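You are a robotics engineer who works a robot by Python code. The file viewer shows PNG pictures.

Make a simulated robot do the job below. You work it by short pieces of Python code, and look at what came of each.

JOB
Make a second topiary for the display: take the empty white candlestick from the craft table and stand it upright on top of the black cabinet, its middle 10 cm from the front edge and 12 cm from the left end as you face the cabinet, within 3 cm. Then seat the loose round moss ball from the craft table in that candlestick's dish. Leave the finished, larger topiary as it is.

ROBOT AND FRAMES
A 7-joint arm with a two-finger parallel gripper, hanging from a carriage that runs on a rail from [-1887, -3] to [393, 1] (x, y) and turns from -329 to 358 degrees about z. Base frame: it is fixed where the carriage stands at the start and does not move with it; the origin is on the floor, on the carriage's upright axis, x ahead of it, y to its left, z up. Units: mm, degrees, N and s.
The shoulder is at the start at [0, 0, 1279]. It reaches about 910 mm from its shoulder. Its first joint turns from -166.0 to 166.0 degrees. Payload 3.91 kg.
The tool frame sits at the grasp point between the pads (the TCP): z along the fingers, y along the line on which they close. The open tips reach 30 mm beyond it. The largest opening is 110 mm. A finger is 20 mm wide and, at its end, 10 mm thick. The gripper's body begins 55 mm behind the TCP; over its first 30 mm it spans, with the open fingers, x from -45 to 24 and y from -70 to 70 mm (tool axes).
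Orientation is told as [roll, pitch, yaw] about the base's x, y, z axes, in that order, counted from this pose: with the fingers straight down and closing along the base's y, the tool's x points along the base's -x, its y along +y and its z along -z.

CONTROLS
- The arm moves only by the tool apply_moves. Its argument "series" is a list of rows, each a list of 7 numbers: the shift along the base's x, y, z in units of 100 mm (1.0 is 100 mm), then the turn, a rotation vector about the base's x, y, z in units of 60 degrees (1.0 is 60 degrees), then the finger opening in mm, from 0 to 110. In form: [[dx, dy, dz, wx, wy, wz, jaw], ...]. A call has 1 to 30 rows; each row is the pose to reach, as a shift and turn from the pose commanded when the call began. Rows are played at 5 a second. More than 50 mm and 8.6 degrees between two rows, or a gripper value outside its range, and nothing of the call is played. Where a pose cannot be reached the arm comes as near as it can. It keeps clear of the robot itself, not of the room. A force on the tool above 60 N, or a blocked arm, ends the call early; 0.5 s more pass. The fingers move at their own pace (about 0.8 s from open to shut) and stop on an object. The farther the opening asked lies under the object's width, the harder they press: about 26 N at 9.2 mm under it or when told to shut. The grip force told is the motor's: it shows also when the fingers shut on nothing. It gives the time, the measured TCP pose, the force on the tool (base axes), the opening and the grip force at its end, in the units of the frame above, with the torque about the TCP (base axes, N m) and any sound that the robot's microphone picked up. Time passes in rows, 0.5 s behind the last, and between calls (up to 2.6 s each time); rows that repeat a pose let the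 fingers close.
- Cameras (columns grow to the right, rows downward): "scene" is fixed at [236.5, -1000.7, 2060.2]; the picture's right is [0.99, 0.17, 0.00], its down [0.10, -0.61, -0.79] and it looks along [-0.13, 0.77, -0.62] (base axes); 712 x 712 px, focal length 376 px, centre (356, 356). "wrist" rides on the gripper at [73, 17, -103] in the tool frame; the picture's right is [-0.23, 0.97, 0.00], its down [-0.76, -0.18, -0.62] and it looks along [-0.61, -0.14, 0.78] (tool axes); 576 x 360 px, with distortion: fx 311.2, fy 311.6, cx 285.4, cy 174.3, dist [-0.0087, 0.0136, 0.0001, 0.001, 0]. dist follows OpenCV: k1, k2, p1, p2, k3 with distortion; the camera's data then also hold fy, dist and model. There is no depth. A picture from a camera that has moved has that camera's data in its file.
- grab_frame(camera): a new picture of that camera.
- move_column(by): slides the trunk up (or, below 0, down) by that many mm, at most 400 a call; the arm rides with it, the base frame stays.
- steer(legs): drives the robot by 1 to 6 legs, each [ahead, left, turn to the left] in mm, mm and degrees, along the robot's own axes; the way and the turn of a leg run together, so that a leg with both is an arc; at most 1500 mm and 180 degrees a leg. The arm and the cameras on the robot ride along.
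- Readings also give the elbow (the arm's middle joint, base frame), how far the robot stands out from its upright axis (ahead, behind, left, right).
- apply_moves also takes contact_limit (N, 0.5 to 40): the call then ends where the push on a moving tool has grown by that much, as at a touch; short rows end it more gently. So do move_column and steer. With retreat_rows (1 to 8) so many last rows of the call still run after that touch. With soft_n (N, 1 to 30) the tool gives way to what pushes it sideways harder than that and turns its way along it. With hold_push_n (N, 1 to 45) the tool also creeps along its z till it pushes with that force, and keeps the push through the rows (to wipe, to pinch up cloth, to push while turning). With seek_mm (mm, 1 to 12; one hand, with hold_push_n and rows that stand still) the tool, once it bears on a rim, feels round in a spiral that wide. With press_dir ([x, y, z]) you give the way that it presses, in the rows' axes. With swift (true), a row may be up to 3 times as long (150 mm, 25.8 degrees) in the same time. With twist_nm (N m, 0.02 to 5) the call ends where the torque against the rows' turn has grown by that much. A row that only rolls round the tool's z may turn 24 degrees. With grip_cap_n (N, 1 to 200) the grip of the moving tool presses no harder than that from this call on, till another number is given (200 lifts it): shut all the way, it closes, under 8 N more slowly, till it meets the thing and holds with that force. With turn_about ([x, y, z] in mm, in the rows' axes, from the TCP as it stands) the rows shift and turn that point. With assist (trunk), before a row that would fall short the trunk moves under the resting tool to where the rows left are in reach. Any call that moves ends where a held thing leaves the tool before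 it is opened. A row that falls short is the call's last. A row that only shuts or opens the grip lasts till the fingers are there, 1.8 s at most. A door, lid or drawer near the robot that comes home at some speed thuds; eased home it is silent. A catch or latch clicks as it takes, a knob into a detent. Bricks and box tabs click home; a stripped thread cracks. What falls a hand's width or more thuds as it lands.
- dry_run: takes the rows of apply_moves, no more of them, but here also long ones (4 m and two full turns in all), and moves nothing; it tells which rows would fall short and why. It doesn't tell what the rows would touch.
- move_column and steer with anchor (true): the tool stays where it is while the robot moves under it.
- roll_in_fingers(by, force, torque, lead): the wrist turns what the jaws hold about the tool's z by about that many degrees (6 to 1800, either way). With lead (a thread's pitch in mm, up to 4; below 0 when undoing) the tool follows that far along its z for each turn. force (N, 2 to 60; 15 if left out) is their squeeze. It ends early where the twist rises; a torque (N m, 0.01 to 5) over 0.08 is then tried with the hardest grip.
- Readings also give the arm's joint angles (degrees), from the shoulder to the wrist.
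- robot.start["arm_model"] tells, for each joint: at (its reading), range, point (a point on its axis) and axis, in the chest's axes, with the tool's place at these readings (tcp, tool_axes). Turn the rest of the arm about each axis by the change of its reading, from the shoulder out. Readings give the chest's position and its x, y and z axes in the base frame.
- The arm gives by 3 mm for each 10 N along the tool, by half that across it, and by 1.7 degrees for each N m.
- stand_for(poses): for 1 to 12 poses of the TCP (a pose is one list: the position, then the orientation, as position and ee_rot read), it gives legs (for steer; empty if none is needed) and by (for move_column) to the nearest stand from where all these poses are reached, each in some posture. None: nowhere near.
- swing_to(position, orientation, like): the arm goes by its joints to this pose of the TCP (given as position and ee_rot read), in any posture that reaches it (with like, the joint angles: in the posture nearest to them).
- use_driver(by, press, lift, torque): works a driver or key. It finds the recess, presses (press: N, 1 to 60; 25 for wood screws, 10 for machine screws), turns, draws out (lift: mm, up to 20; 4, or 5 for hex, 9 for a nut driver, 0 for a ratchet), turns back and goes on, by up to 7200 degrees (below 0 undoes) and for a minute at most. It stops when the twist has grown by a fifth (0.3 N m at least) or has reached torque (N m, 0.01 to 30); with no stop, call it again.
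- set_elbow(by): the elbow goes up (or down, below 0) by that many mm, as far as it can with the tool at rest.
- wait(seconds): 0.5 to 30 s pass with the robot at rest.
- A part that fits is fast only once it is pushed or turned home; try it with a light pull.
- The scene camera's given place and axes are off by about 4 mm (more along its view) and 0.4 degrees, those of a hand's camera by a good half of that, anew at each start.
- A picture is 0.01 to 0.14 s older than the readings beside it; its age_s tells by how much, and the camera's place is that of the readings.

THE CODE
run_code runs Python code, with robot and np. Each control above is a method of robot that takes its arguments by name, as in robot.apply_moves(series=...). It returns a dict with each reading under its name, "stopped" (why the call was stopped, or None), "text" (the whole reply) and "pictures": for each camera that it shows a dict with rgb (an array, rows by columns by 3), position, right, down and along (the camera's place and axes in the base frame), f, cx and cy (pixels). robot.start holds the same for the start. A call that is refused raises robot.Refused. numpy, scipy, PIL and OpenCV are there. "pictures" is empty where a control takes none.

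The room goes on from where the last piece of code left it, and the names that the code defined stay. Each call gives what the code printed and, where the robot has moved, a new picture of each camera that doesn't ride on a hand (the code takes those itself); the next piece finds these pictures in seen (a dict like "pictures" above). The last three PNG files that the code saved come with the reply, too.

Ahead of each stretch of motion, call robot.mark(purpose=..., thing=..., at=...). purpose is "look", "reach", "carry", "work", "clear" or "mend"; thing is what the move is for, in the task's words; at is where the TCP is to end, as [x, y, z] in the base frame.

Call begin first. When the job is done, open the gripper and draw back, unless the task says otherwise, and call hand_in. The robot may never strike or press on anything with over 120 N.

Request:
begin()

```text
The code runs in /workdir/runs/start0.
time_s: 0.0
position: [542.3, -29.7, 1139.3]
ee_rot: [-0.1, 0.0, -0.1]
force: [-0.1, -0.7, -0.1]
torque: [-0.01, -0.01, 0.0]
gripper_width: 109.8
grasp_force: 0.1
joint angles: [42.2, 75.6, -64.1, 90.2, 74.2, -115.2, 41.1]
elbow: [282.4, -206.9, 1208.2]
trunk travel left (down, up): [-282.0, 298.0]
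robot x, y, heading: [-1.0, 0.1, 0.0]
stands out: [598.0, 100.0, 122.0, 294.0]
chest position: [0.3, -0.2, 1278.7]
chest axes: [[1.0, 0.0, 0.0], [0.0, 1.0, 0.0], [0.0, 0.0, 1.0]]
at 0 s; pictures: scene
```

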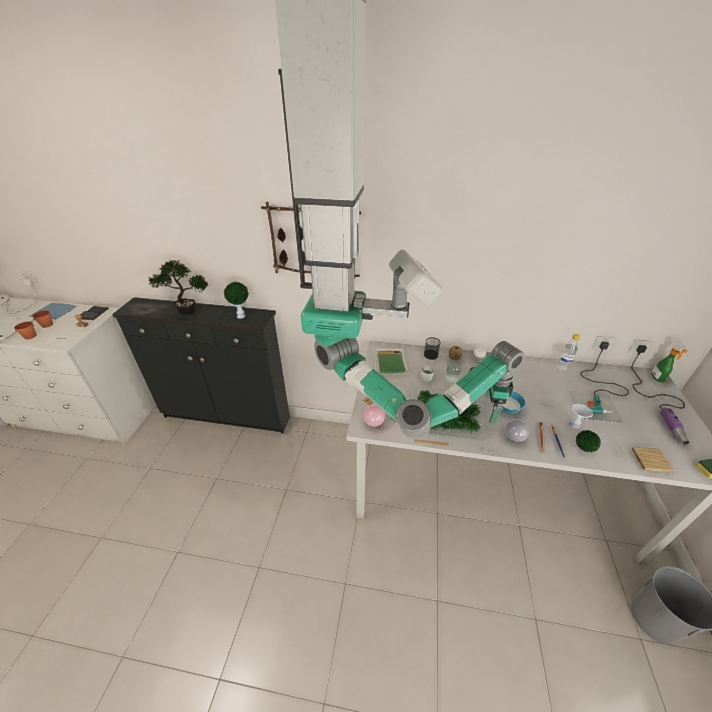

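```python
import cv2
from PIL import Image
print({k:v for k,v in robot.start.items() if k not in('pictures',)})
sc=robot.start['pictures']['scene']
print({k:v for k,v in sc.items() if k!='rgb'})
def crop(p,x0,y0,x1,y1,s,name):
    im=Image.fromarray(p['rgb'][y0:y1,x0:x1]).resize(((x1-x0)*s,(y1-y0)*s),Image.BICUBIC); im.save(name)
crop(sc,500,320,712,500,5,'a.png')
crop(sc,100,240,310,440,5,'b.png')
r=robot.grab_frame(camera='wrist')
w0=r['pictures']['wrist']
print({k:v for k,v in w0.items() if k!='rgb'})
crop(w0,0,0,576,360,2,'w.png')
```

```text
{'stopped': None, 'text': 'time_s: 0.0\nposition: [542.3, -29.7, 1139.3]\nee_rot: [-0.1, 0.0, -0.1]\nforce: [-0.1, -0.7, -0.1]\ntorque: [-0.01, -0.01, 0.0]\ngripper_width: 109.8\ngrasp_force: 0.1\njoint angles: [42.2, 75.6, -64.1, 90.2, 74.2, -115.2, 41.1]\nelbow: [282.4, -206.9, 1208.2]\ntrunk travel left (down, up): [-282.0, 298.0]\nrobot x, y, heading: [-1.0, 0.1, 0.0]\nstands out: [598.0, 100.0, 122.0, 294.0]\nchest position: [0.3, -0.2, 1278.7]\nchest axes: [[1.0, 0.0, 0.0], [0.0, 1.0, 0.0], [0.0, 0.0, 1.0]]', 'time_s': 0.0, 'position': [542.3, -29.7, 1139.3], 'ee_rot': [-0.1, 0.0, -0.1], 'force': [-0.1, -0.7, -0.1], 'torque': [-0.01, -0.01, 0.0], 'gripper_width': 109.8, 'grasp_force': 0.1, 'joint angles': [42.2, 75.6, -64.1, 90.2, 74.2, -115.2, 41.1], 'elbow': [282.4, -206.9, 1208.2], 'trunk travel left (down, up)': [-282.0, 298.0], 'robot x, y, heading': [-1.0, 0.1, 0.0], 'stands out': [598.0, 100.0, 122.0, 294.0], 'chest position': [0.3, -0.2, 1278.7], 'chest axes': [[1.0, 0.0, 0.0], [0.0, 1.0, 0.0], [0.0, 0.0, 1.0]], 'arm_model': {'at': [42.25, 75.64, -64.07, 90.24, 74.19, -115.16, 41.1], 'range': [[-164.0, 164.0], [-66.0, 124.0], [-147.0, 147.0], [2.0, 147.0], [-164.0, 164.0], [-115.0, 115.0], [-172.0, 172.0]], 'point':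 [[0.0, 0.0, 102.8], [0.0, 0.0, 0.0], [76.5, -69.5, -26.4], [280.7, -209.4, -72.3], [382.9, -168.1, -34.7], [542.6, -28.6, 64.7], [542.5, -28.7, -5.3]], 'axis': [[0.0, 0.0, -1.0], [-0.6724, -0.7402, 0.0], [0.7171, -0.6514, -0.248], [-0.1289, -0.4736, 0.8712], [0.6819, 0.5956, 0.4246], [0.6577, -0.7533, 0.0004], [-0.0002, -0.0007, -1.0]], 'slides': [False, False, False, False, False, False, False], 'tcp': [542.5, -28.8, -140.3], 'tool_axes': [[-1.0, -0.0005, 0.0002], [-0.0005, 1.0, -0.0007], [-0.0002, -0.0007, -1.0]]}}
{'position': array([  236.5, -1000.7,  2060.2]), 'right': array([0.9861, 0.1663, 0.    ]), 'down': array([ 0.1029, -0.61  , -0.7857]), 'along': array([-0.1307,  0.7748, -0.6186]), 'f': 376.3, 'cx': 356.0, 'cy': 356.0, 'age_s': 0.086}
{'position': array([ 469.4,  -10.4, 1242.1]), 'right': array([0.2257, 0.9742, 0.0011]), 'down': array([ 0.7624, -0.1775,  0.6223]), 'along': array([ 0.6064, -0.1396, -0.7829]), 'f': 311.2, 'cx': 285.4, 'cy': 174.3, 'fy': 311.6, 'dist': array([-0.0087,  0.0136,  0.0001,  0.001 ,  0.    ]), 'model': 'radial', 'age_s': 0.029}
at 0 s; pictures: a.png, b.png, w.png
```

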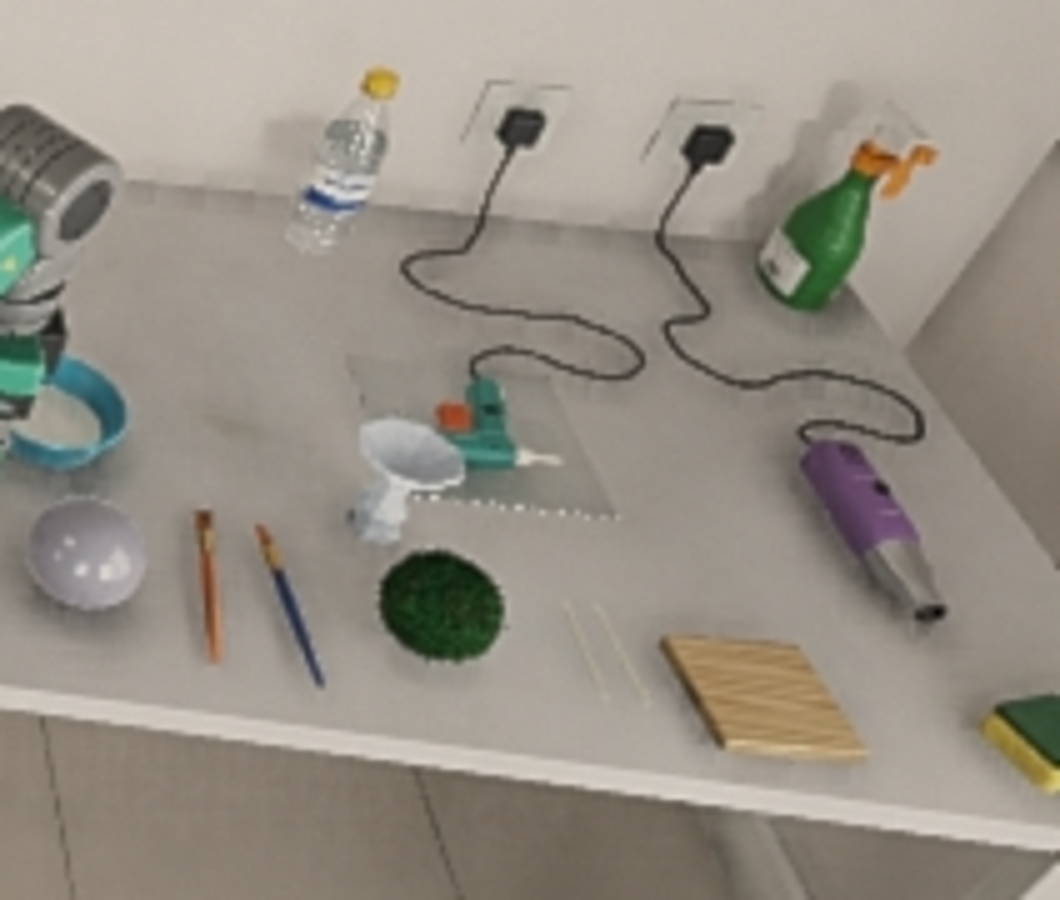

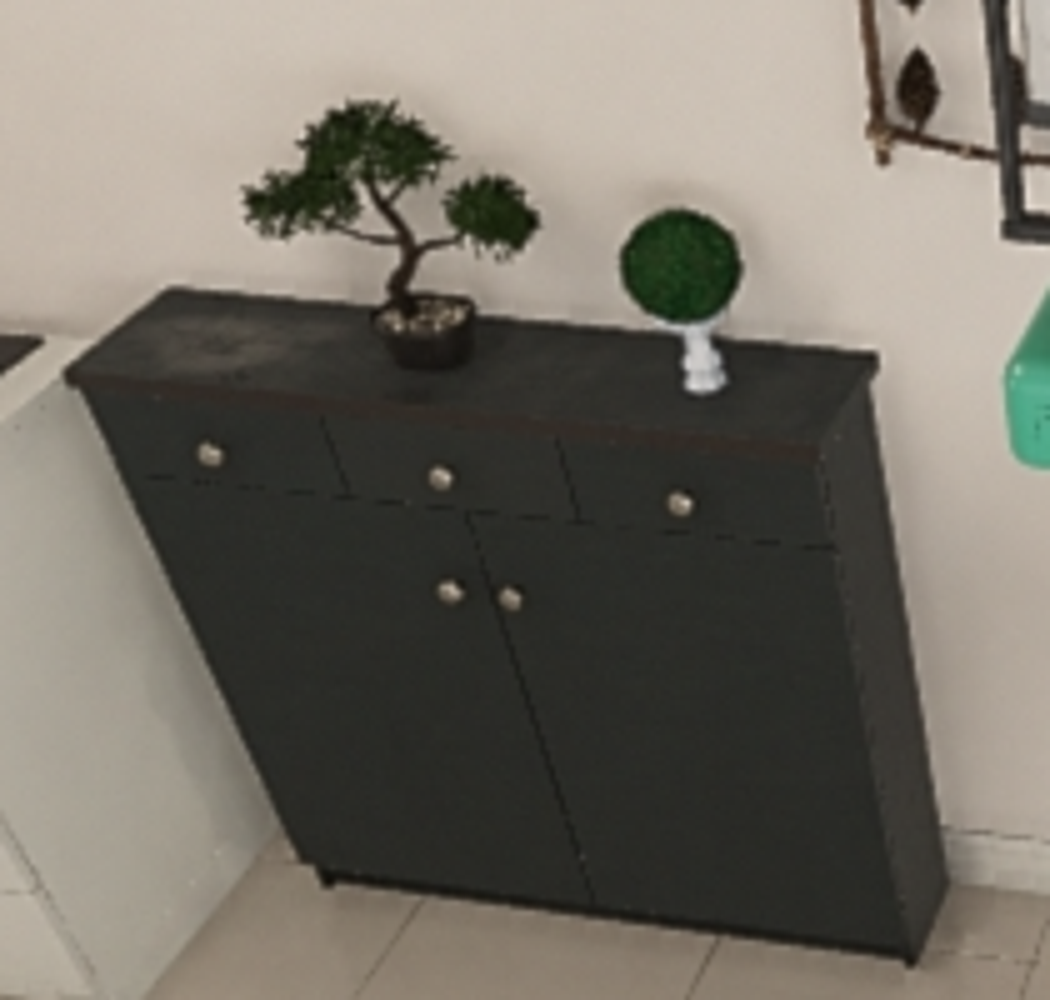

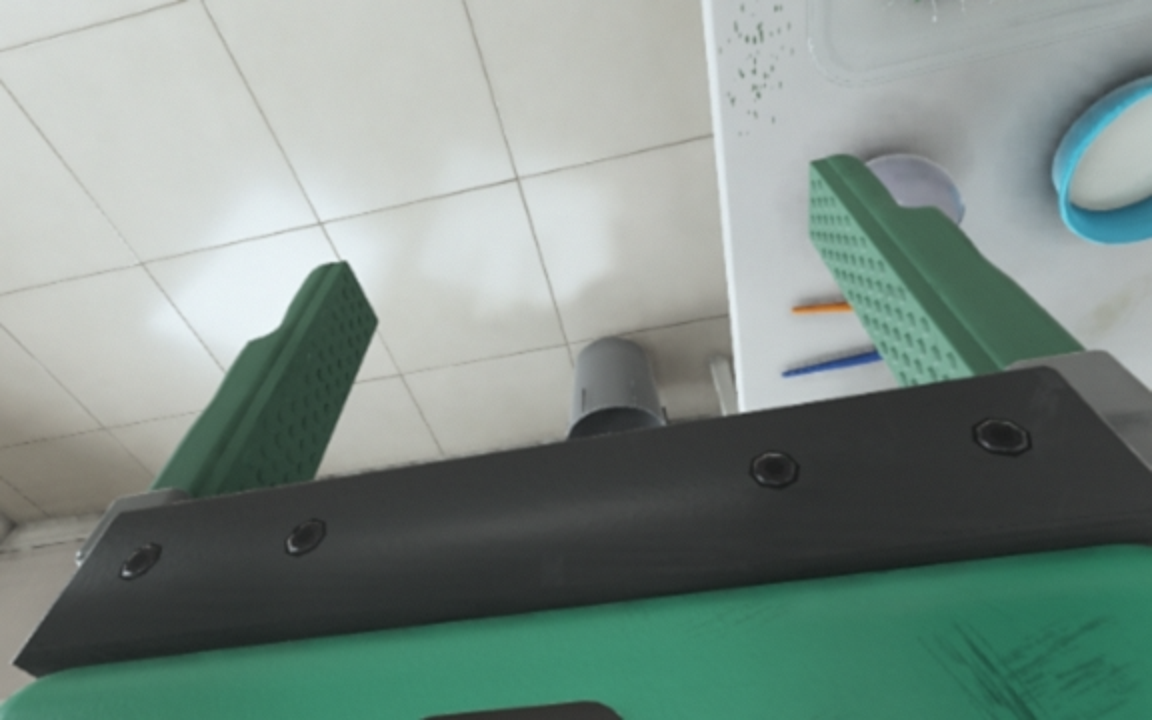

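```python
def ray(p,u,v):
    if 'dist' in p:
        K=np.array([[p['f'],0,p['cx']],[0,p.get('fy',p['f']),p['cy']],[0,0,1]])
        x,y=cv2.undistortPoints(np.array([[[u,v]]],float),K,np.array(p['dist']))[0,0]
    else:
        x=(u-p['cx'])/p['f']; y=(v-p['cy'])/p['f']
    d=np.array(p['along'])+x*np.array(p['right'])+y*np.array(p['down'])
    return np.array(p['position'],float), d/np.linalg.norm(d)
def onz(p,u,v,z):
    o,d=ray(p,u,v); return o+d*(z-o[2])/d[2]
def ony(p,u,v,y):
    o,d=ray(p,u,v); return o+d*(y-o[1])/d[1]
def proj(p,X):
    X=np.atleast_2d(np.array(X,float))-p['position']
    c=np.c_[X@p['right'],X@p['down'],X@p['along']]
    if 'dist' in p:
        K=np.array([[p['f'],0,p['cx']],[0,p.get('fy',p['f']),p['cy']],[0,0,1]])
        return cv2.projectPoints(c,np.zeros(3),np.zeros(3),K,np.array(p['dist']))[0][:,0]
    return np.c_[c[:,0]/c[:,2]*p['f']+p['cx'],c[:,1]/c[:,2]*p['f']+p['cy']]
def tri(*obs):
    A=np.zeros((3,3));b=np.zeros(3);rs=[]
    for p,u,v in obs:
        o,d=ray(p,u,v);M=np.eye(3)-np.outer(d,d);A+=M;b+=M@o;rs.append((o,M))
    X=np.linalg.solve(A,b)
    return X.round(1),[round(np.linalg.norm(M@(X-o)),1) for o,M in rs]
np.set_printoptions(suppress=True,precision=2)
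A=lambda u,v:(sc,500+u/5-.5,320+v/5-.5)
B=lambda u,v:(sc,100+u/5-.5,240+v/5-.5)
print('orange brush',tri(A(215,660),(w0,793/2,310/2)))
print('blue brush',tri(A(321,685),(w0,783/2,375/2)))
print('ball grey',tri(A(86,553),(w0,908/2,205/2)))
print('leg',onz(sc,360,518,0))
f=onz(*B(912,965),0);print('cab foot',f,onz(*B(326,885),0), onz(*B(948,885),0))
for z in (800,850,900,950):
    print(z,[onz(*B(*q),z) for q in [(66,372),(170,287),(878,355),(820,447)]])
for z in (720,750,780):
    print(z,[onz(*A(*q),z) for q in [(375,520),(0,685),(1060,830)]],onz(sc,347,436,z),onz(sc,370,341,z))
```

```text
orange brush (array([849.1, 119.7, 755.2]), [np.float64(0.3), np.float64(0.3)])
blue brush (array([932.2, 109.2, 753.3]), [np.float64(0.1), np.float64(0.1)])
ball grey (array([753.8, 209.8, 768.8]), [np.float64(1.6), np.float64(1.6)])
leg [ 73.04 105.91   0.  ]
cab foot [-568.07  635.23    0.  ] [-1465.66   637.08     0.  ] [-564.07  789.13    0.  ]
800 [array([-1615.19,   745.88,   800.  ]), array([-1621.03,   964.6 ,   800.  ]), array([-618.26,  955.57,  800.  ]), array([-616.71,  743.46,  800.  ])]
850 [array([-1541.72,   676.59,   850.  ]), array([-1547.33,   886.62,   850.  ]), array([-584.34,  877.95,  850.  ]), array([-582.86,  674.26,  850.  ])]
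900 [array([-1468.25,   607.29,   900.  ]), array([-1473.63,   808.65,   900.  ]), array([-550.43,  800.33,  900.  ]), array([-549.  ,  605.06,  900.  ])]
950 [array([-1394.78,   537.99,   950.  ]), array([-1399.93,   730.67,   950.  ]), array([-516.52,  722.72,  950.  ]), array([-515.15,  535.86,  950.  ])]
720 [array([1048.77,  343.74,  720.  ]), array([677.86,  91.76, 720.  ]), array([1497.27,   87.73,  720.  ])] [ 10.63  93.   720.  ] [ 12.6  837.04 720.  ]
750 [array([1030.59,  313.65,  750.  ]), array([667.98,  67.31, 750.  ]), array([1469.05,   63.36,  750.  ])] [ 15.68  68.52 750.  ] [ 17.61 795.9  750.  ]
780 [array([1012.4 ,  283.55,  780.  ]), array([658.1 ,  42.85, 780.  ]), array([1440.83,   39.  ,  780.  ])] [ 20.74  44.04 780.  ] [ 22.62 754.76 780.  ]
at 0 s; pictures: none, as the robot has not moved
```

```python
crop(sc,560,395,610,460,16,'a.png')
crop(sc,215,275,260,325,18,'b.png')
crop(sc,340,230,560,470,4,'c.png')
```

```text
at 0 s; pictures: a.png, b.png, c.png
```

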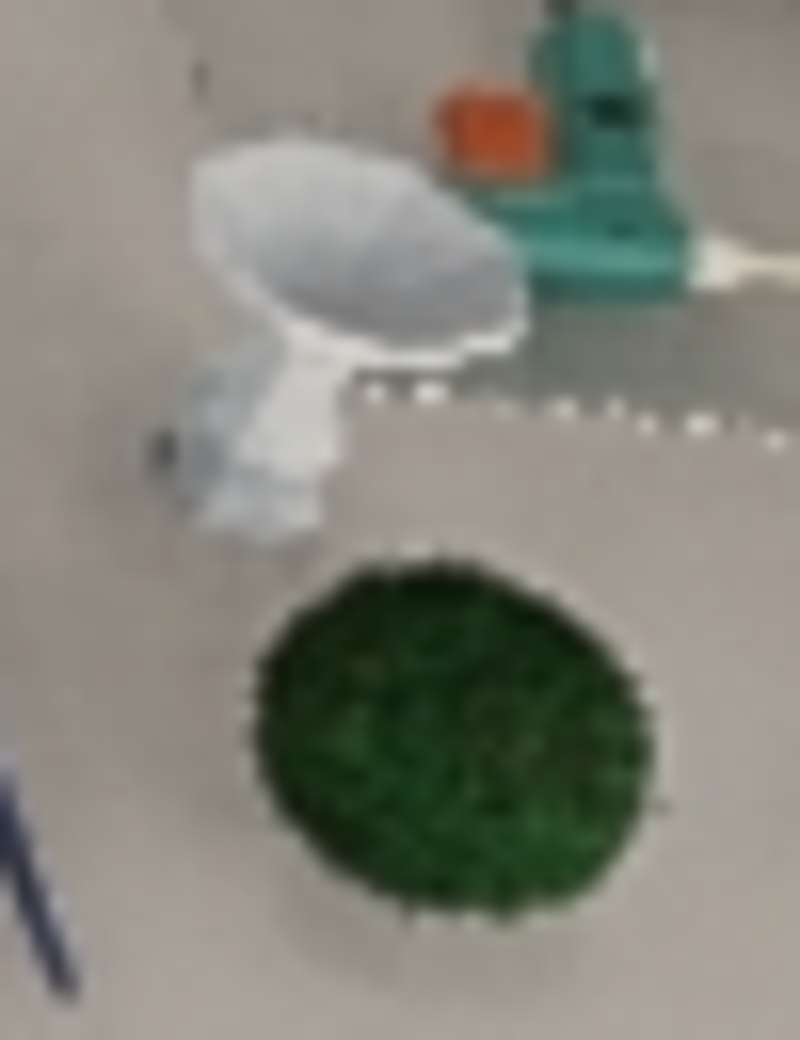

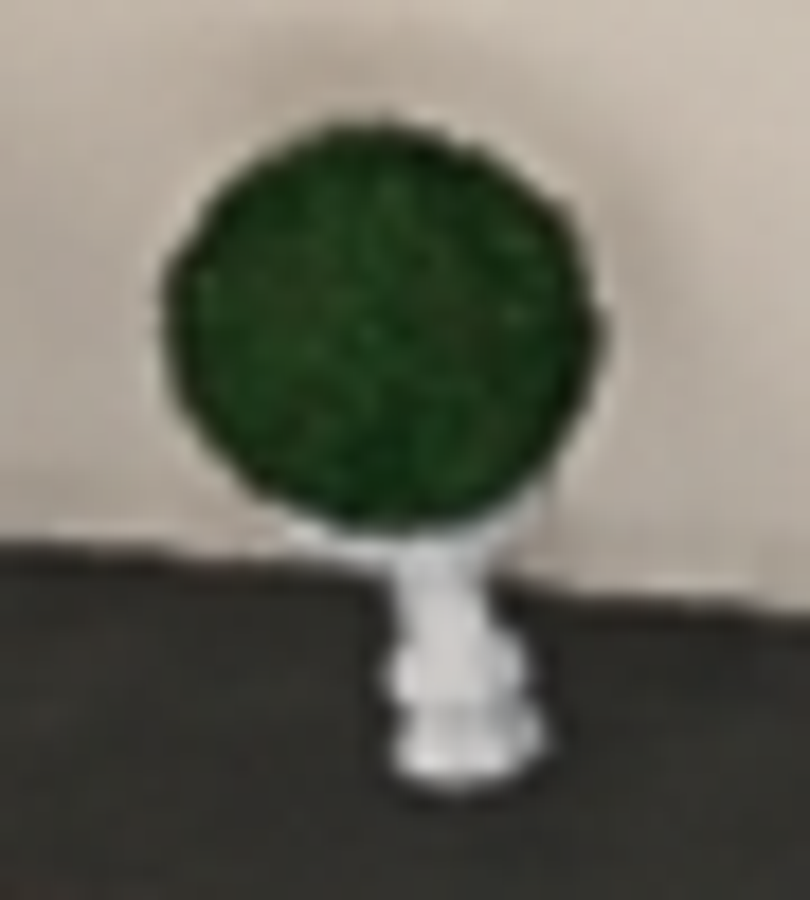

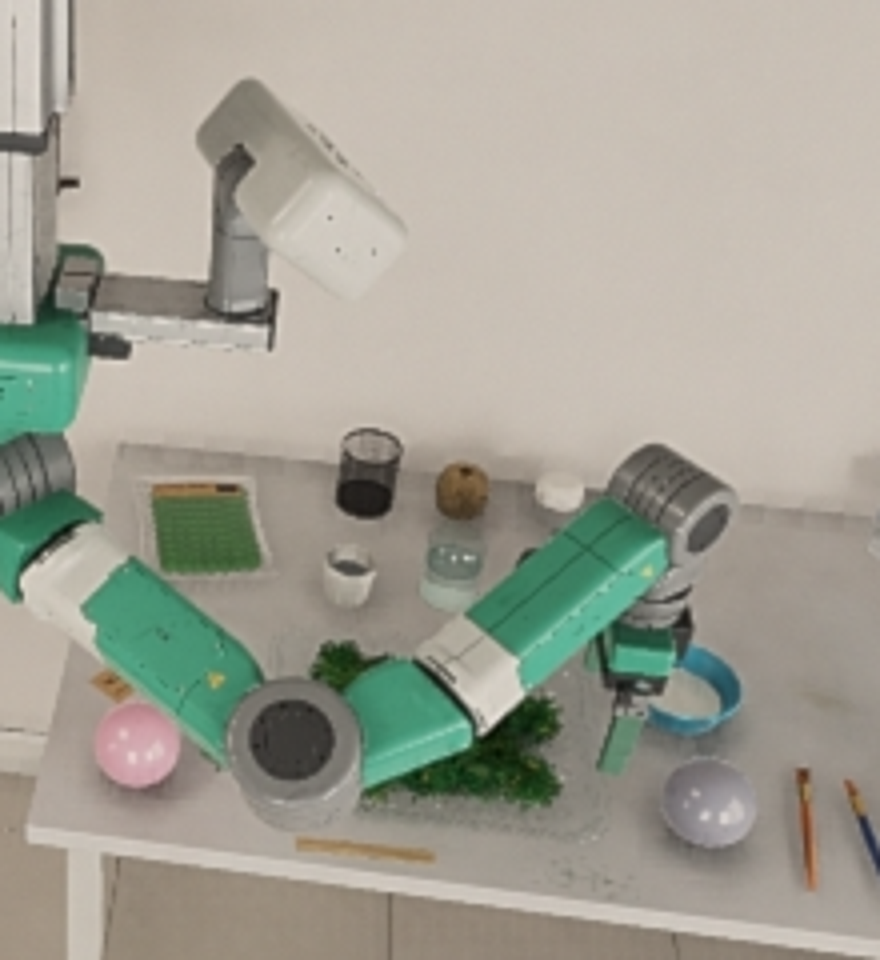

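```python
C=lambda u,v:(sc,560+u/16-.5,395+v/16-.5)
b=onz(*C(240,480),752);print('foot',b)
for z in (830,850,860,870,880,900):
    pts=np.array([onz(*C(*q),z) for q in [(192,180),(230,148),(300,138),(400,162),(480,220),(525,290),(515,340),(420,368),(330,352),(260,310),(200,240)]])
    M=np.c_[2*pts[:,:2],np.ones(len(pts))];s=np.linalg.lstsq(M,(pts[:,:2]**2).sum(1),rcond=None)[0]
    print(z,s[:2],np.linalg.norm(pts[:,:2]-s[:2],axis=1))
def sph(obs):
    D=np.array([ray(*o)[1] for o in obs]);n=np.linalg.lstsq(D,np.ones(len(D)),rcond=None)[0]
    c=1/np.linalg.norm(n);return ray(*obs[0])[0],n*c,np.sqrt(1-c*c)
o,d,s=sph([C(*q) for q in [(252,720),(290,620),(350,572),(440,560),(540,595),(620,670),(655,760),(620,860),(510,918),(400,900),(300,820)]])
t=(752-o[2])/(d[2]-s);print('ball',o+t*d,'r',t*s)
D_=lambda u,v:(sc,215+u/18-.5,275+v/18-.5)
print('topiary foot',onz(*D_(468,740),897))
print('bonsai pot',onz(*B(432,350),897))
for y in (650,700,750):
  print([ony(*B(*q),y) for q in [(243,205),(370,100),(540,215)]])
```

```text
foot [1027.67  305.26  752.  ]
830 [1036.22  321.88] [43.28 43.53 44.33 44.98 42.19 42.56 43.55 43.78 45.29 43.16 41.85]
850 [1023.22  300.37] [42.57 42.82 43.61 44.25 41.5  41.87 42.84 43.07 44.55 42.46 41.17]
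860 [1016.72  289.62] [42.22 42.47 43.25 43.89 41.16 41.52 42.49 42.72 44.18 42.1  40.83]
870 [1010.22  278.87] [41.87 42.12 42.89 43.52 40.81 41.17 42.13 42.36 43.82 41.75 40.49]
880 [1003.72  268.12] [41.52 41.76 42.53 43.16 40.47 40.83 41.78 42.   43.45 41.4  40.15]
900 [990.72 246.62] [40.82 41.05 41.81 42.42 39.79 40.14 41.07 41.29 42.71 40.7  39.47]
ball [1029.96  174.76  797.12] r 45.124661187070586
topiary foot [-731.07  717.59  897.  ]
bonsai pot [-1077.6    727.91   897.  ]
[array([-1190.45,   650.  ,  1115.34]), array([-996.48,  650.  , 1250.72]), array([-839.52,  650.  , 1133.27])]
[array([-1233.67,   700.  ,  1086.72]), array([-1033.82,   700.  ,  1226.2 ]), array([-872.11,  700.  , 1105.19])]
[array([-1276.89,   750.  ,  1058.1 ]), array([-1071.17,   750.  ,  1201.68]), array([-904.7 ,  750.  , 1077.11])]
at 0 s; pictures: none, as the robot has not moved
```

```python
from scipy.spatial.transform import Rotation as Rot, Slerp
R0=np.diag([-1.,1,-1])
def Rtool(e): return Rot.from_euler('xyz',e,degrees=True).as_matrix()@R0
print(Rtool([0,-40,26]))
for poses in ([[1026,305,840,0,-40,26]],[[1030,175,797,0,-40,15]],[[-1350,707,985,0,-40,90]],[[-1350,707,985,0,-40,90],[-1350,500,1080,0,-40,90]]):
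    print(robot.stand_for(poses=poses)['text'])
```

```text
[[-0.69 -0.44  0.58]
 [-0.34  0.9   0.28]
 [-0.64 -0.   -0.77]]
legs: [[373.2, 0.7, 0.0]]
by: -200.0
legs: [[373.2, 0.7, 0.0]]
by: -200.0
legs: [[-1201.8, -2.2, 0.0]]
by: -100.0
legs: [[-1201.8, -2.2, 0.0]]
by: -100.0
at 0 s; pictures: scene
```

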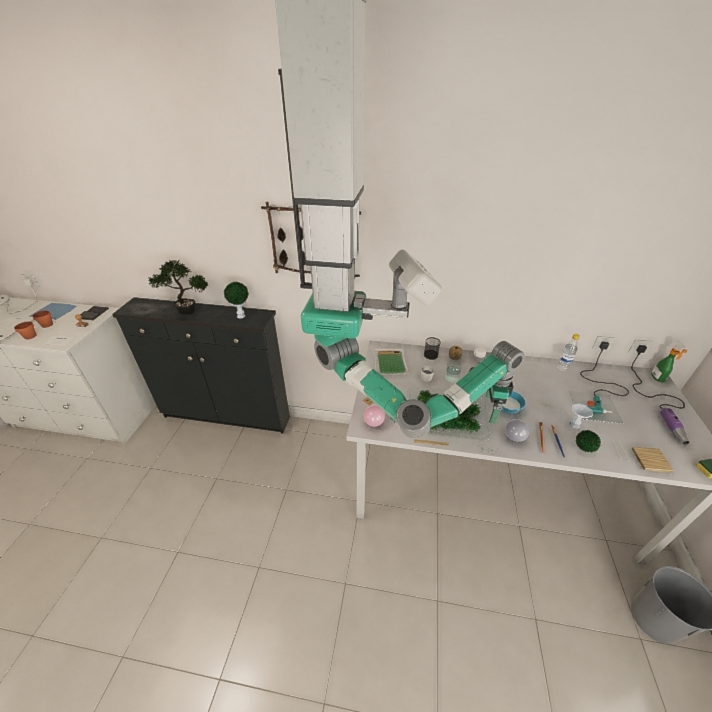

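```python
cur={'p':np.array(robot.start['position']),'R':Rtool(robot.start['ee_rot'])}
def row(p,R,jaw):
    return list((np.array(p)-cur['p'])/100)+list(Rot.from_matrix(R@cur['R'].T).as_rotvec(degrees=True)/60)+[jaw]
def dry(ws,off=(0,0,0)):
    print(robot.dry_run(series=[row(np.array(w[:3])-off,Rtool(w[3:6]),110) for w in ws])['text']);print()
dry([[960,274,930,0,-40,25],[1026,305,840,0,-40,25],[1026,305,900,0,-40,25],[730,400,1060,0,-40,50],[385,480,1070,0,-40,90],[385,707,1030,0,-40,90],[385,707,980,0,-40,90]],(385,0,0))
dry([[960,156,900,0,-40,15],[1030,175,795,0,-40,15]],(385,0,0))
```

```text
every row is in reach

every row is in reach
at 0 s; pictures: scene
```

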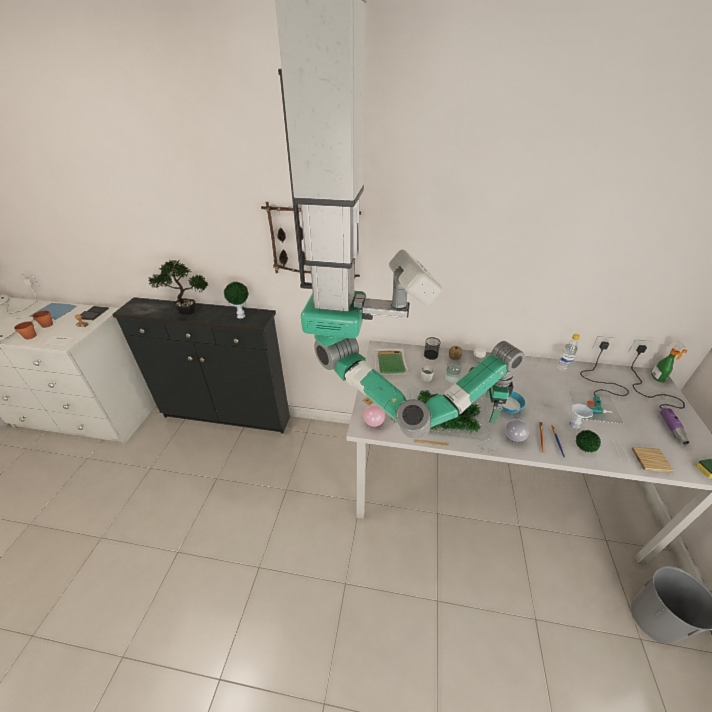

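```python
from scipy.interpolate import PchipInterpolator, CubicSpline
def sync(r):
    cur['p']=np.array(r['position'],float);cur['R']=Rtool(r['ee_rot'])
def plan(ws,jaw,step=35,astep=6.5,jaw0=None):
    P=[cur['p']]+[np.array(w[:3],float) for w in ws]
    Rs=[cur['R']]+[Rtool(w[3:6]) for w in ws]
    L=[0]
    for i in range(1,len(P)):
        a=np.degrees(Rot.from_matrix(Rs[i]@Rs[i-1].T).magnitude())
        L.append(L[-1]+max(np.linalg.norm(P[i]-P[i-1])/step,a/astep,1e-3))
    f=PchipInterpolator(L,np.array(P));sl=Slerp(L,Rot.from_matrix(np.array(Rs)))
    n=int(np.ceil(L[-1]))+2
    w=np.minimum(np.minimum(np.arange(1,n+1),np.arange(n,0,-1))/3,1)
    s=np.clip(np.cumsum(w)/w.sum()*L[-1],0,L[-1])
    return [row(f(t),sl(t).as_matrix(),jaw) for t in s],P[-1],Rs[-1]
def go(ws,jaw,step=35,astep=6.5,**kw):
    rows,p,R=plan(ws,jaw,step,astep)
    r=robot.apply_moves(series=rows,**kw)
    if r['stopped'] or np.linalg.norm(np.array(r['position'])-p)>6: sync(r)
    else: cur['p'],cur['R']=p,R
    print(r['text']);return r
def wpic(name='w.png'):
    p=robot.grab_frame(camera='wrist')['pictures']['wrist'];crop(p,0,0,576,360,2,name);return p
robot.mark(purpose='reach',thing='empty white candlestick',at=[1026,305,840])
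r=robot.steer(legs=[[375,0.7,0]]);print(r['text']);sync(r)
r=go([[917,254,920,0,-40,25]],110)
w1=wpic()
```

```text
time_s: 2.5
position: [913.2, -26.9, 1138.8]
ee_rot: [-0.1, 0.0, -0.2]
force: [0.1, -0.2, 0.3]
torque: [-0.01, 0.02, -0.02]
gripper_width: 109.8
grasp_force: 0.0
joint angles: [42.2, 75.6, -64.1, 90.2, 74.2, -115.2, 41.1]
elbow: [651.8, -210.9, 1205.4]
trunk travel left (down, up): [-282.0, 298.0]
robot x, y, heading: [371.0, -0.2, -0.2]
stands out: [598.0, 100.0, 122.0, 294.0]
chest position: [371.3, 0.6, 1278.8]
chest axes: [[1.0, -0.0017, 0.0001], [0.0017, 1.0, 0.0001], [-0.0001, -0.0001, 1.0]]
time_s: 5.6
position: [918.0, 252.6, 919.8]
ee_rot: [-0.2, -39.8, 25.3]
force: [0.3, -0.7, 0.7]
torque: [0.02, 0.01, 0.01]
gripper_width: 109.8
grasp_force: 0.1
joint angles: [29.8, 58.0, -94.2, 99.0, 27.6, -64.0, 51.4]
elbow: [650.2, -118.0, 1088.1]
joints allow a turn about the tool's z of: [160.0, -290.0]
trunk travel left (down, up): [-282.0, 298.0]
robot x, y, heading: [371.5, 4.8, 0.1]
stands out: [597.0, 98.0, 323.0, 187.0]
chest position: [371.4, 2.3, 1281.6]
chest axes: [[1.0, -0.0017, -0.0001], [0.0017, 1.0, -0.0001], [0.0001, 0.0001, 1.0]]
at 6 s; pictures: scene, w.png
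```

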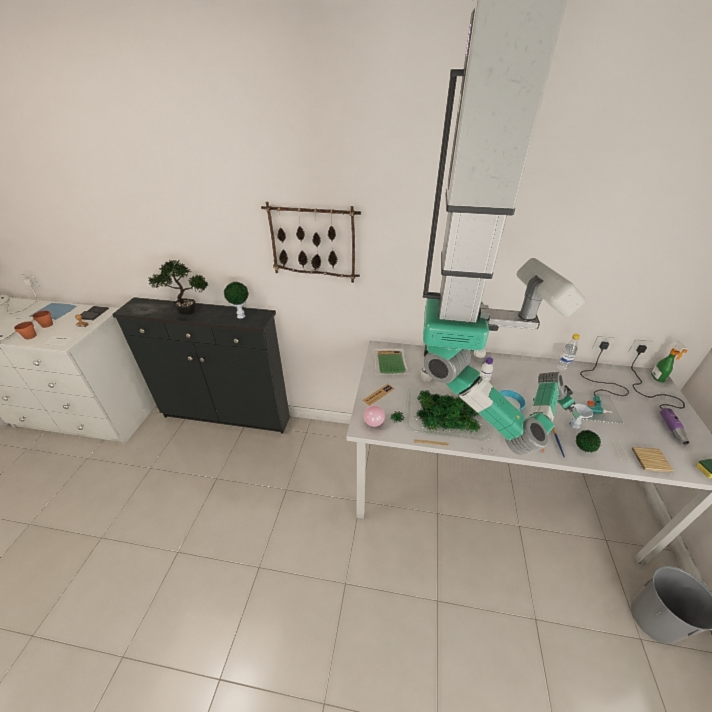

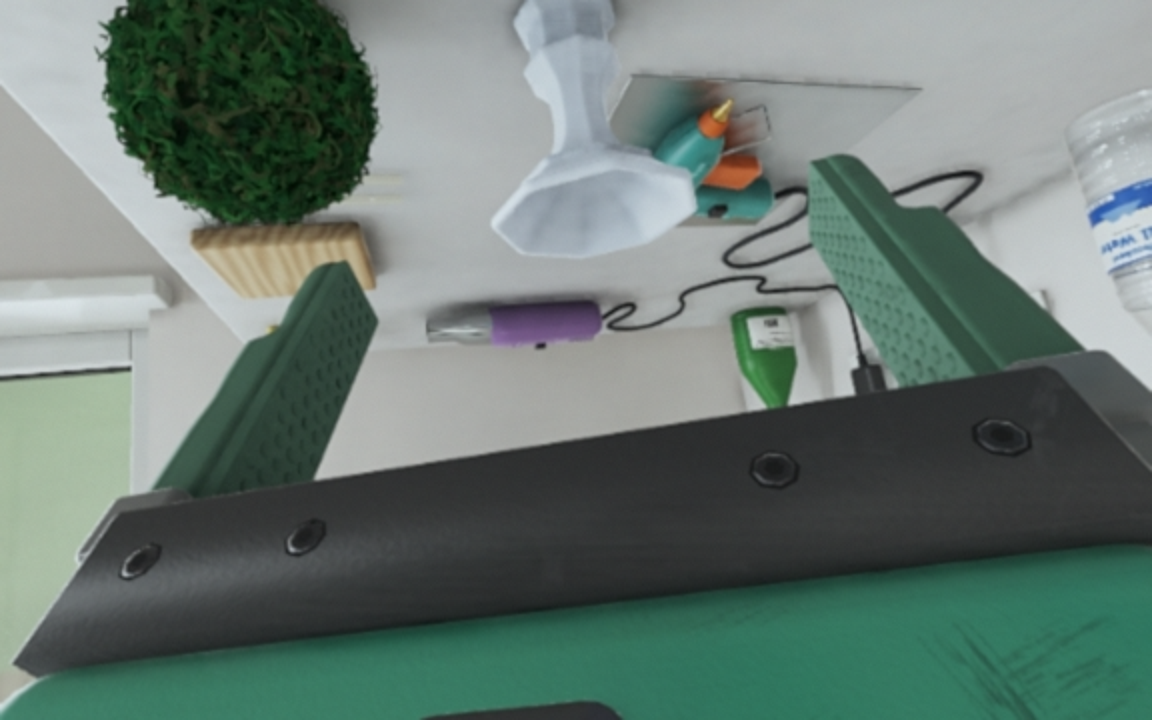

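```python
def avg(n=5,cam='wrist'):
    ps=[robot.grab_frame(camera=cam)['pictures'][cam] for _ in range(n)]
    p=dict(ps[-1]);p['rgb']=np.mean([q['rgb'] for q in ps],0).astype(np.uint8);return p
def cropc(p,x0,y0,x1,y1,s,name,lo=110,hi=220):
    a=np.clip((p['rgb'].astype(float)-lo)/(hi-lo)*255,0,255).astype(np.uint8)
    crop({'rgb':a},x0,y0,x1,y1,s,name)
cropc(w1,230,0,365,140,8,'a.png')
print({k:v for k,v in w1.items() if k!='rgb'})
```

```text
{'position': array([798.5, 218.2, 951.7]), 'right': array([-0.26,  0.96,  0.14]), 'down': array([ 0.24, -0.08,  0.97]), 'along': array([ 0.94,  0.28, -0.21]), 'f': 311.2, 'cx': 285.4, 'cy': 174.3, 'fy': 311.6, 'dist': array([-0.01,  0.01,  0.  ,  0.  ,  0.  ]), 'model': 'radial', 'age_s': 0.037}
at 6 s; pictures: a.png
```

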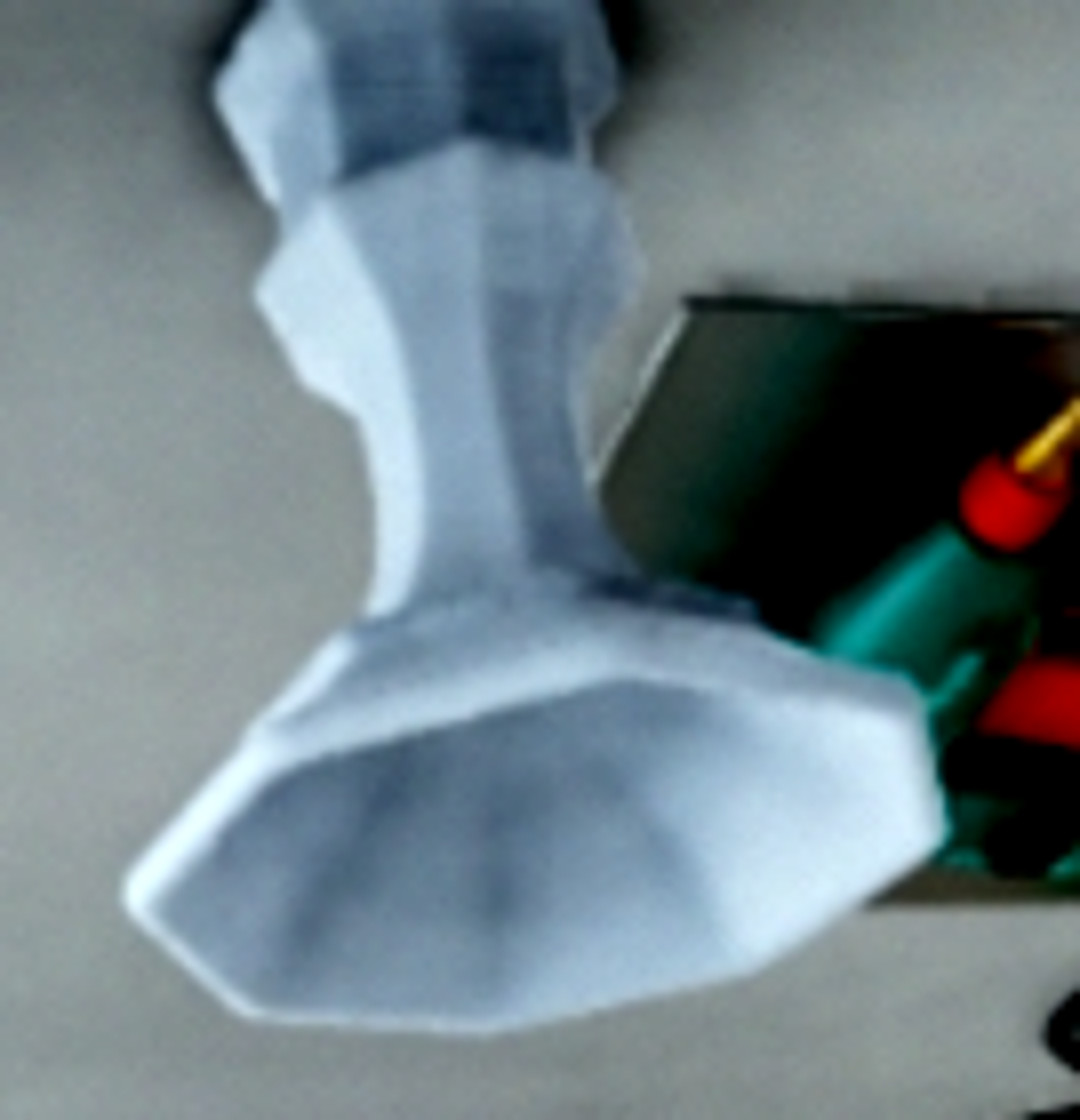

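```python
from scipy.optimize import least_squares
E=lambda u,v:(w1,230+u/8-.5,v/8-.5)
V=[(125,900),(250,1020),(490,1035),(760,970),(945,835),(915,705),(610,645),(250,745)]
uv=np.array([E(*q)[1:] for q in V])
def octa(x,y,z,r,a):
    t=np.radians(a+45*np.arange(8));return np.c_[x+r*np.cos(t),y+r*np.sin(t),np.full(8,z)]
for z in (840,845,848,850,852,855,860):
    s=least_squares(lambda q:(proj(w1,octa(q[0],q[1],z,q[2],q[3]))-uv).ravel(),[1026,305,43,-70])
    print(z,s.x,np.abs(s.fun).max(), onz(*C(358,253),z))
print(onz(*E(215,95),754),onz(*E(620,70),754))
W=lambda p,u,v:(p,u/2-.5,v/2-.5)
o1,d1,s1=sph([W(w1,*q) for q in [(108,40),(106,90),(125,148),(165,192),(230,222),(290,218),(345,190),(373,140),(374,85),(350,35),(322,3)]])
o,d,s=sph([C(*q) for q in [(252,720),(290,620),(350,572),(440,560),(540,595),(620,670),(655,760),(620,860),(510,918),(400,900),(300,820)]])
X,e=tri((w1,*proj(w1,o1+300*d1)[0]),(sc,*proj(sc,o+1000*d)[0]));print(X,e,np.linalg.norm(X-o1)*s1)
t=(752-o1[2])/(d1[2]-s1);print('ball',o1+t*d1,'r',t*s1)
```

```text
840 [1037.94  310.32   46.37  -81.04] 1.4361911907747071 [1030.06  310.48  840.  ]
845 [1027.22  306.19   44.29  -81.04] 1.4361912338486604 [1026.81  305.1   845.  ]
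848 [1020.79  303.72   43.05  -81.04] 1.4361912410316222 [1024.86  301.88  848.  ]
850 [1016.5   302.07   42.22  -81.04] 1.4361912122666354 [1023.56  299.73  850.  ]
852 [1012.22  300.42   41.39  -81.04] 1.4361912439561593 [1022.26  297.58  852.  ]
855 [1005.79  297.95   40.14  -81.04] 1.436191190912382 [1020.31  294.36  855.  ]
860 [995.07 293.82  38.07 -81.04] 1.4361911621654144 [1017.06  288.98  860.  ]
[1024.71  282.1   754.  ] [1016.82  326.58  754.  ]
[1030.6  176.4  794. ] [np.float64(1.3), np.float64(1.3)] 45.52657627162031
ball [1024.69  176.77  796.52] r 44.51733866376103
at 6 s; pictures: none, as the robot has not moved
```

```python
robot.mark(purpose='reach',thing='empty white candlestick',at=[1024,305,844])
r=go([[980,278.5,885,0,-40,30],[1024,305,844,0,-40,31.5]],110,step=22)
w2=wpic()
im=cv2.resize(w2['rgb'],None,fx=2,fy=2,interpolation=cv2.INTER_CUBIC)
for u,v in proj(w2,octa(1024,305,846.5,43.7,-81)): cv2.circle(im,(int(u*2+1),int(v*2+1)),3,(255,0,0),-1)
Image.fromarray(im).save('w.png')
```

```text
time_s: 8.0
position: [1024.9, 302.8, 845.9]
ee_rot: [0.0, -39.8, 31.5]
force: [0.3, 0.0, 0.5]
torque: [0.04, -0.01, -0.06]
gripper_width: 109.8
grasp_force: 0.1
joint angles: [7.6, 60.5, -88.6, 56.7, 43.4, -39.3, 32.2]
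elbow: [683.6, -3.6, 1105.2]
joints allow a turn about the tool's z of: [170.0, -250.0]
trunk travel left (down, up): [-282.0, 298.0]
robot x, y, heading: [371.5, 4.8, 0.1]
stands out: [710.0, 94.0, 373.0, 94.0]
chest position: [371.2, 0.6, 1279.8]
chest axes: [[1.0, -0.0017, 0.0], [0.0017, 1.0, 0.0], [0.0, 0.0, 1.0]]
at 8 s; pictures: scene, w.png
```

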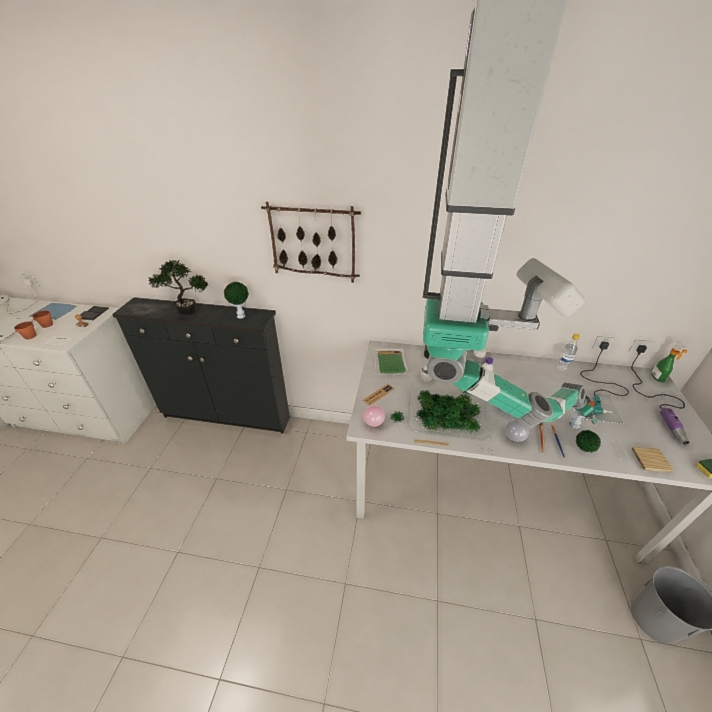

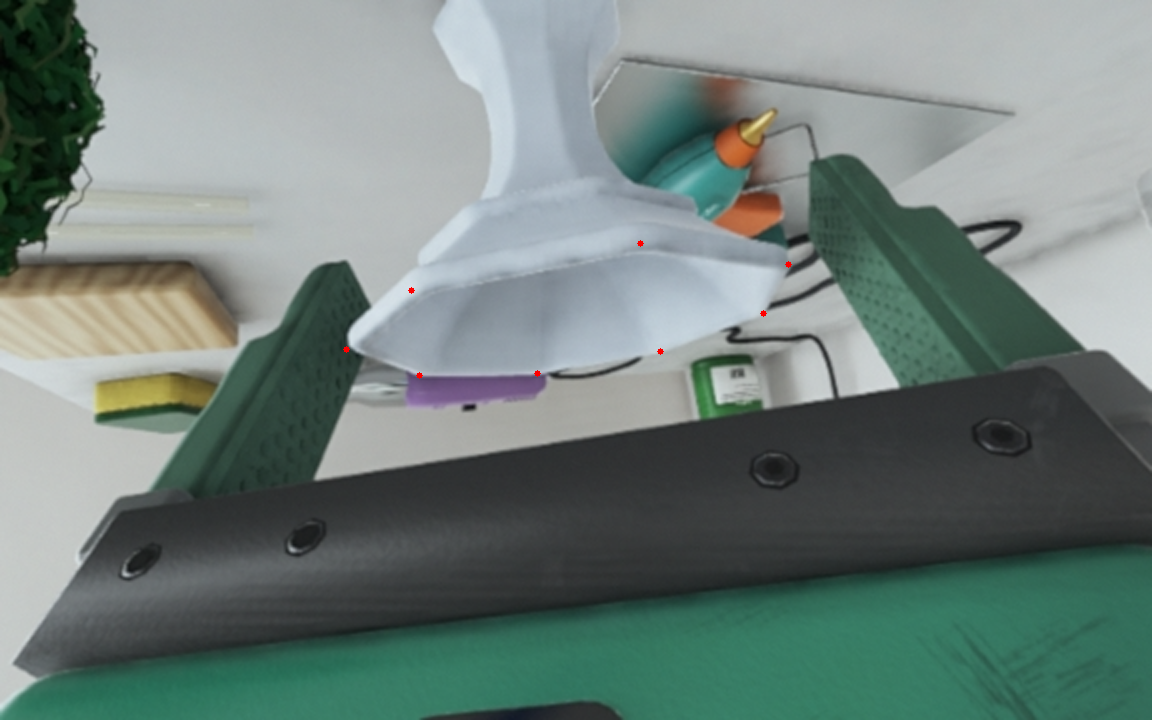

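```python
p=cur['p']+[-1,1.8,-1]
r=robot.apply_moves(series=[row(p,cur['R'],j) for j in (95,85,60,60,60)],grip_cap_n=20);cur['p']=p;print(r['text'])
g_c=r
w3=wpic()
```

```text
time_s: 9.7
position: [1024.0, 304.6, 843.8]
ee_rot: [0.0, -39.8, 31.4]
force: [0.0, 0.1, 1.1]
mean force: [0.1, -0.25, 0.1]
torque: [0.03, -0.01, 0.0]
gripper_width: 79.7
grasp_force: 18.1
joint angles: [7.4, 60.3, -88.5, 56.6, 43.0, -39.2, 32.6]
elbow: [683.6, -2.9, 1103.7]
joints allow a turn about the tool's z of: [170.0, -250.0]
trunk travel left (down, up): [-282.0, 298.0]
robot x, y, heading: [371.5, 4.8, 0.1]
stands out: [701.0, 94.0, 362.0, 94.0]
chest position: [371.3, 0.6, 1279.8]
chest axes: [[1.0, -0.0017, 0.0], [0.0017, 1.0, 0.0], [0.0, 0.0, 1.0]]
at 10 s; pictures: scene, w.png
```

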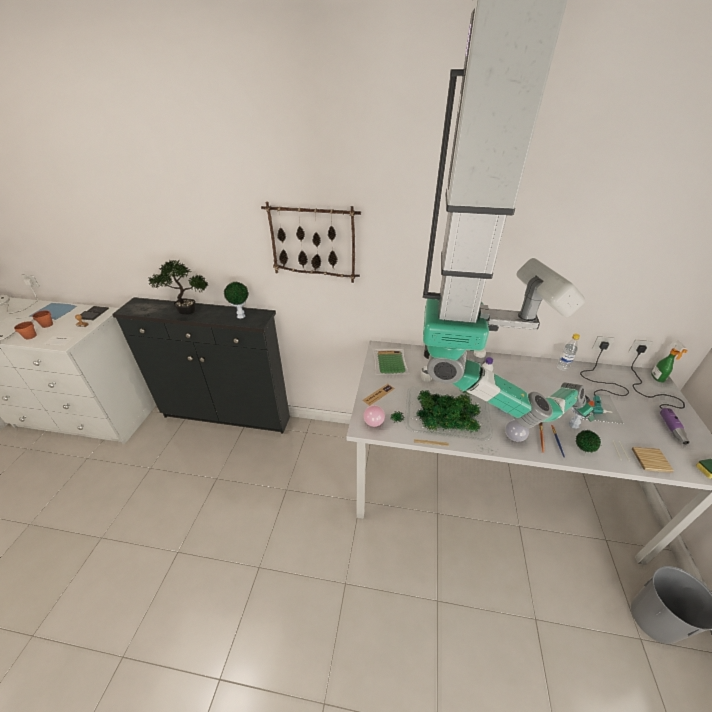

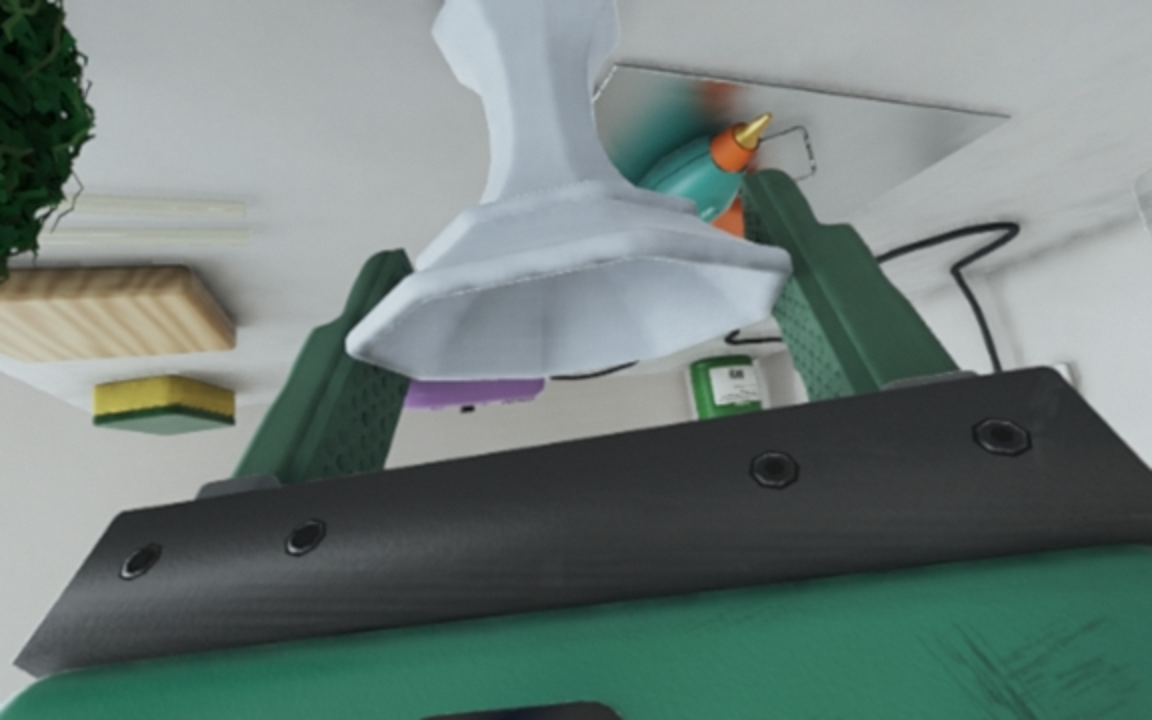

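```python
s2=seen['scene'];crop(s2,400,320,560,450,6,'a.png')
b=onz(s2,485,375,752);print(b,ony(s2,489,358,b[1]))
for q,t in [((427,378),(427,368)),((452,378),(454,363)),((431,354),(432,340))]:
    b=onz(sc,*q,752);print(b,ony(sc,*t,b[1]))
ws=[[1018,302,920,0,-40,31.5],[760,350,1045,0,-40,50],[385,450,1050,0,-40,90]]
rows,_,_=plan(ws,60,step=34);print(len(rows));print(robot.dry_run(series=rows)['text'])
```

```text
[658.89 591.17 752.  ] [655.16 591.17 866.25]
[357.32 516.13 752.  ] [349.56 516.13 819.21]
[486.29 537.88 752.  ] [480.66 537.88 852.59]
[375.52 726.44 752.  ] [369.16 726.44 848.79]
25
every row is in reach
at 10 s; pictures: scene, a.png
```

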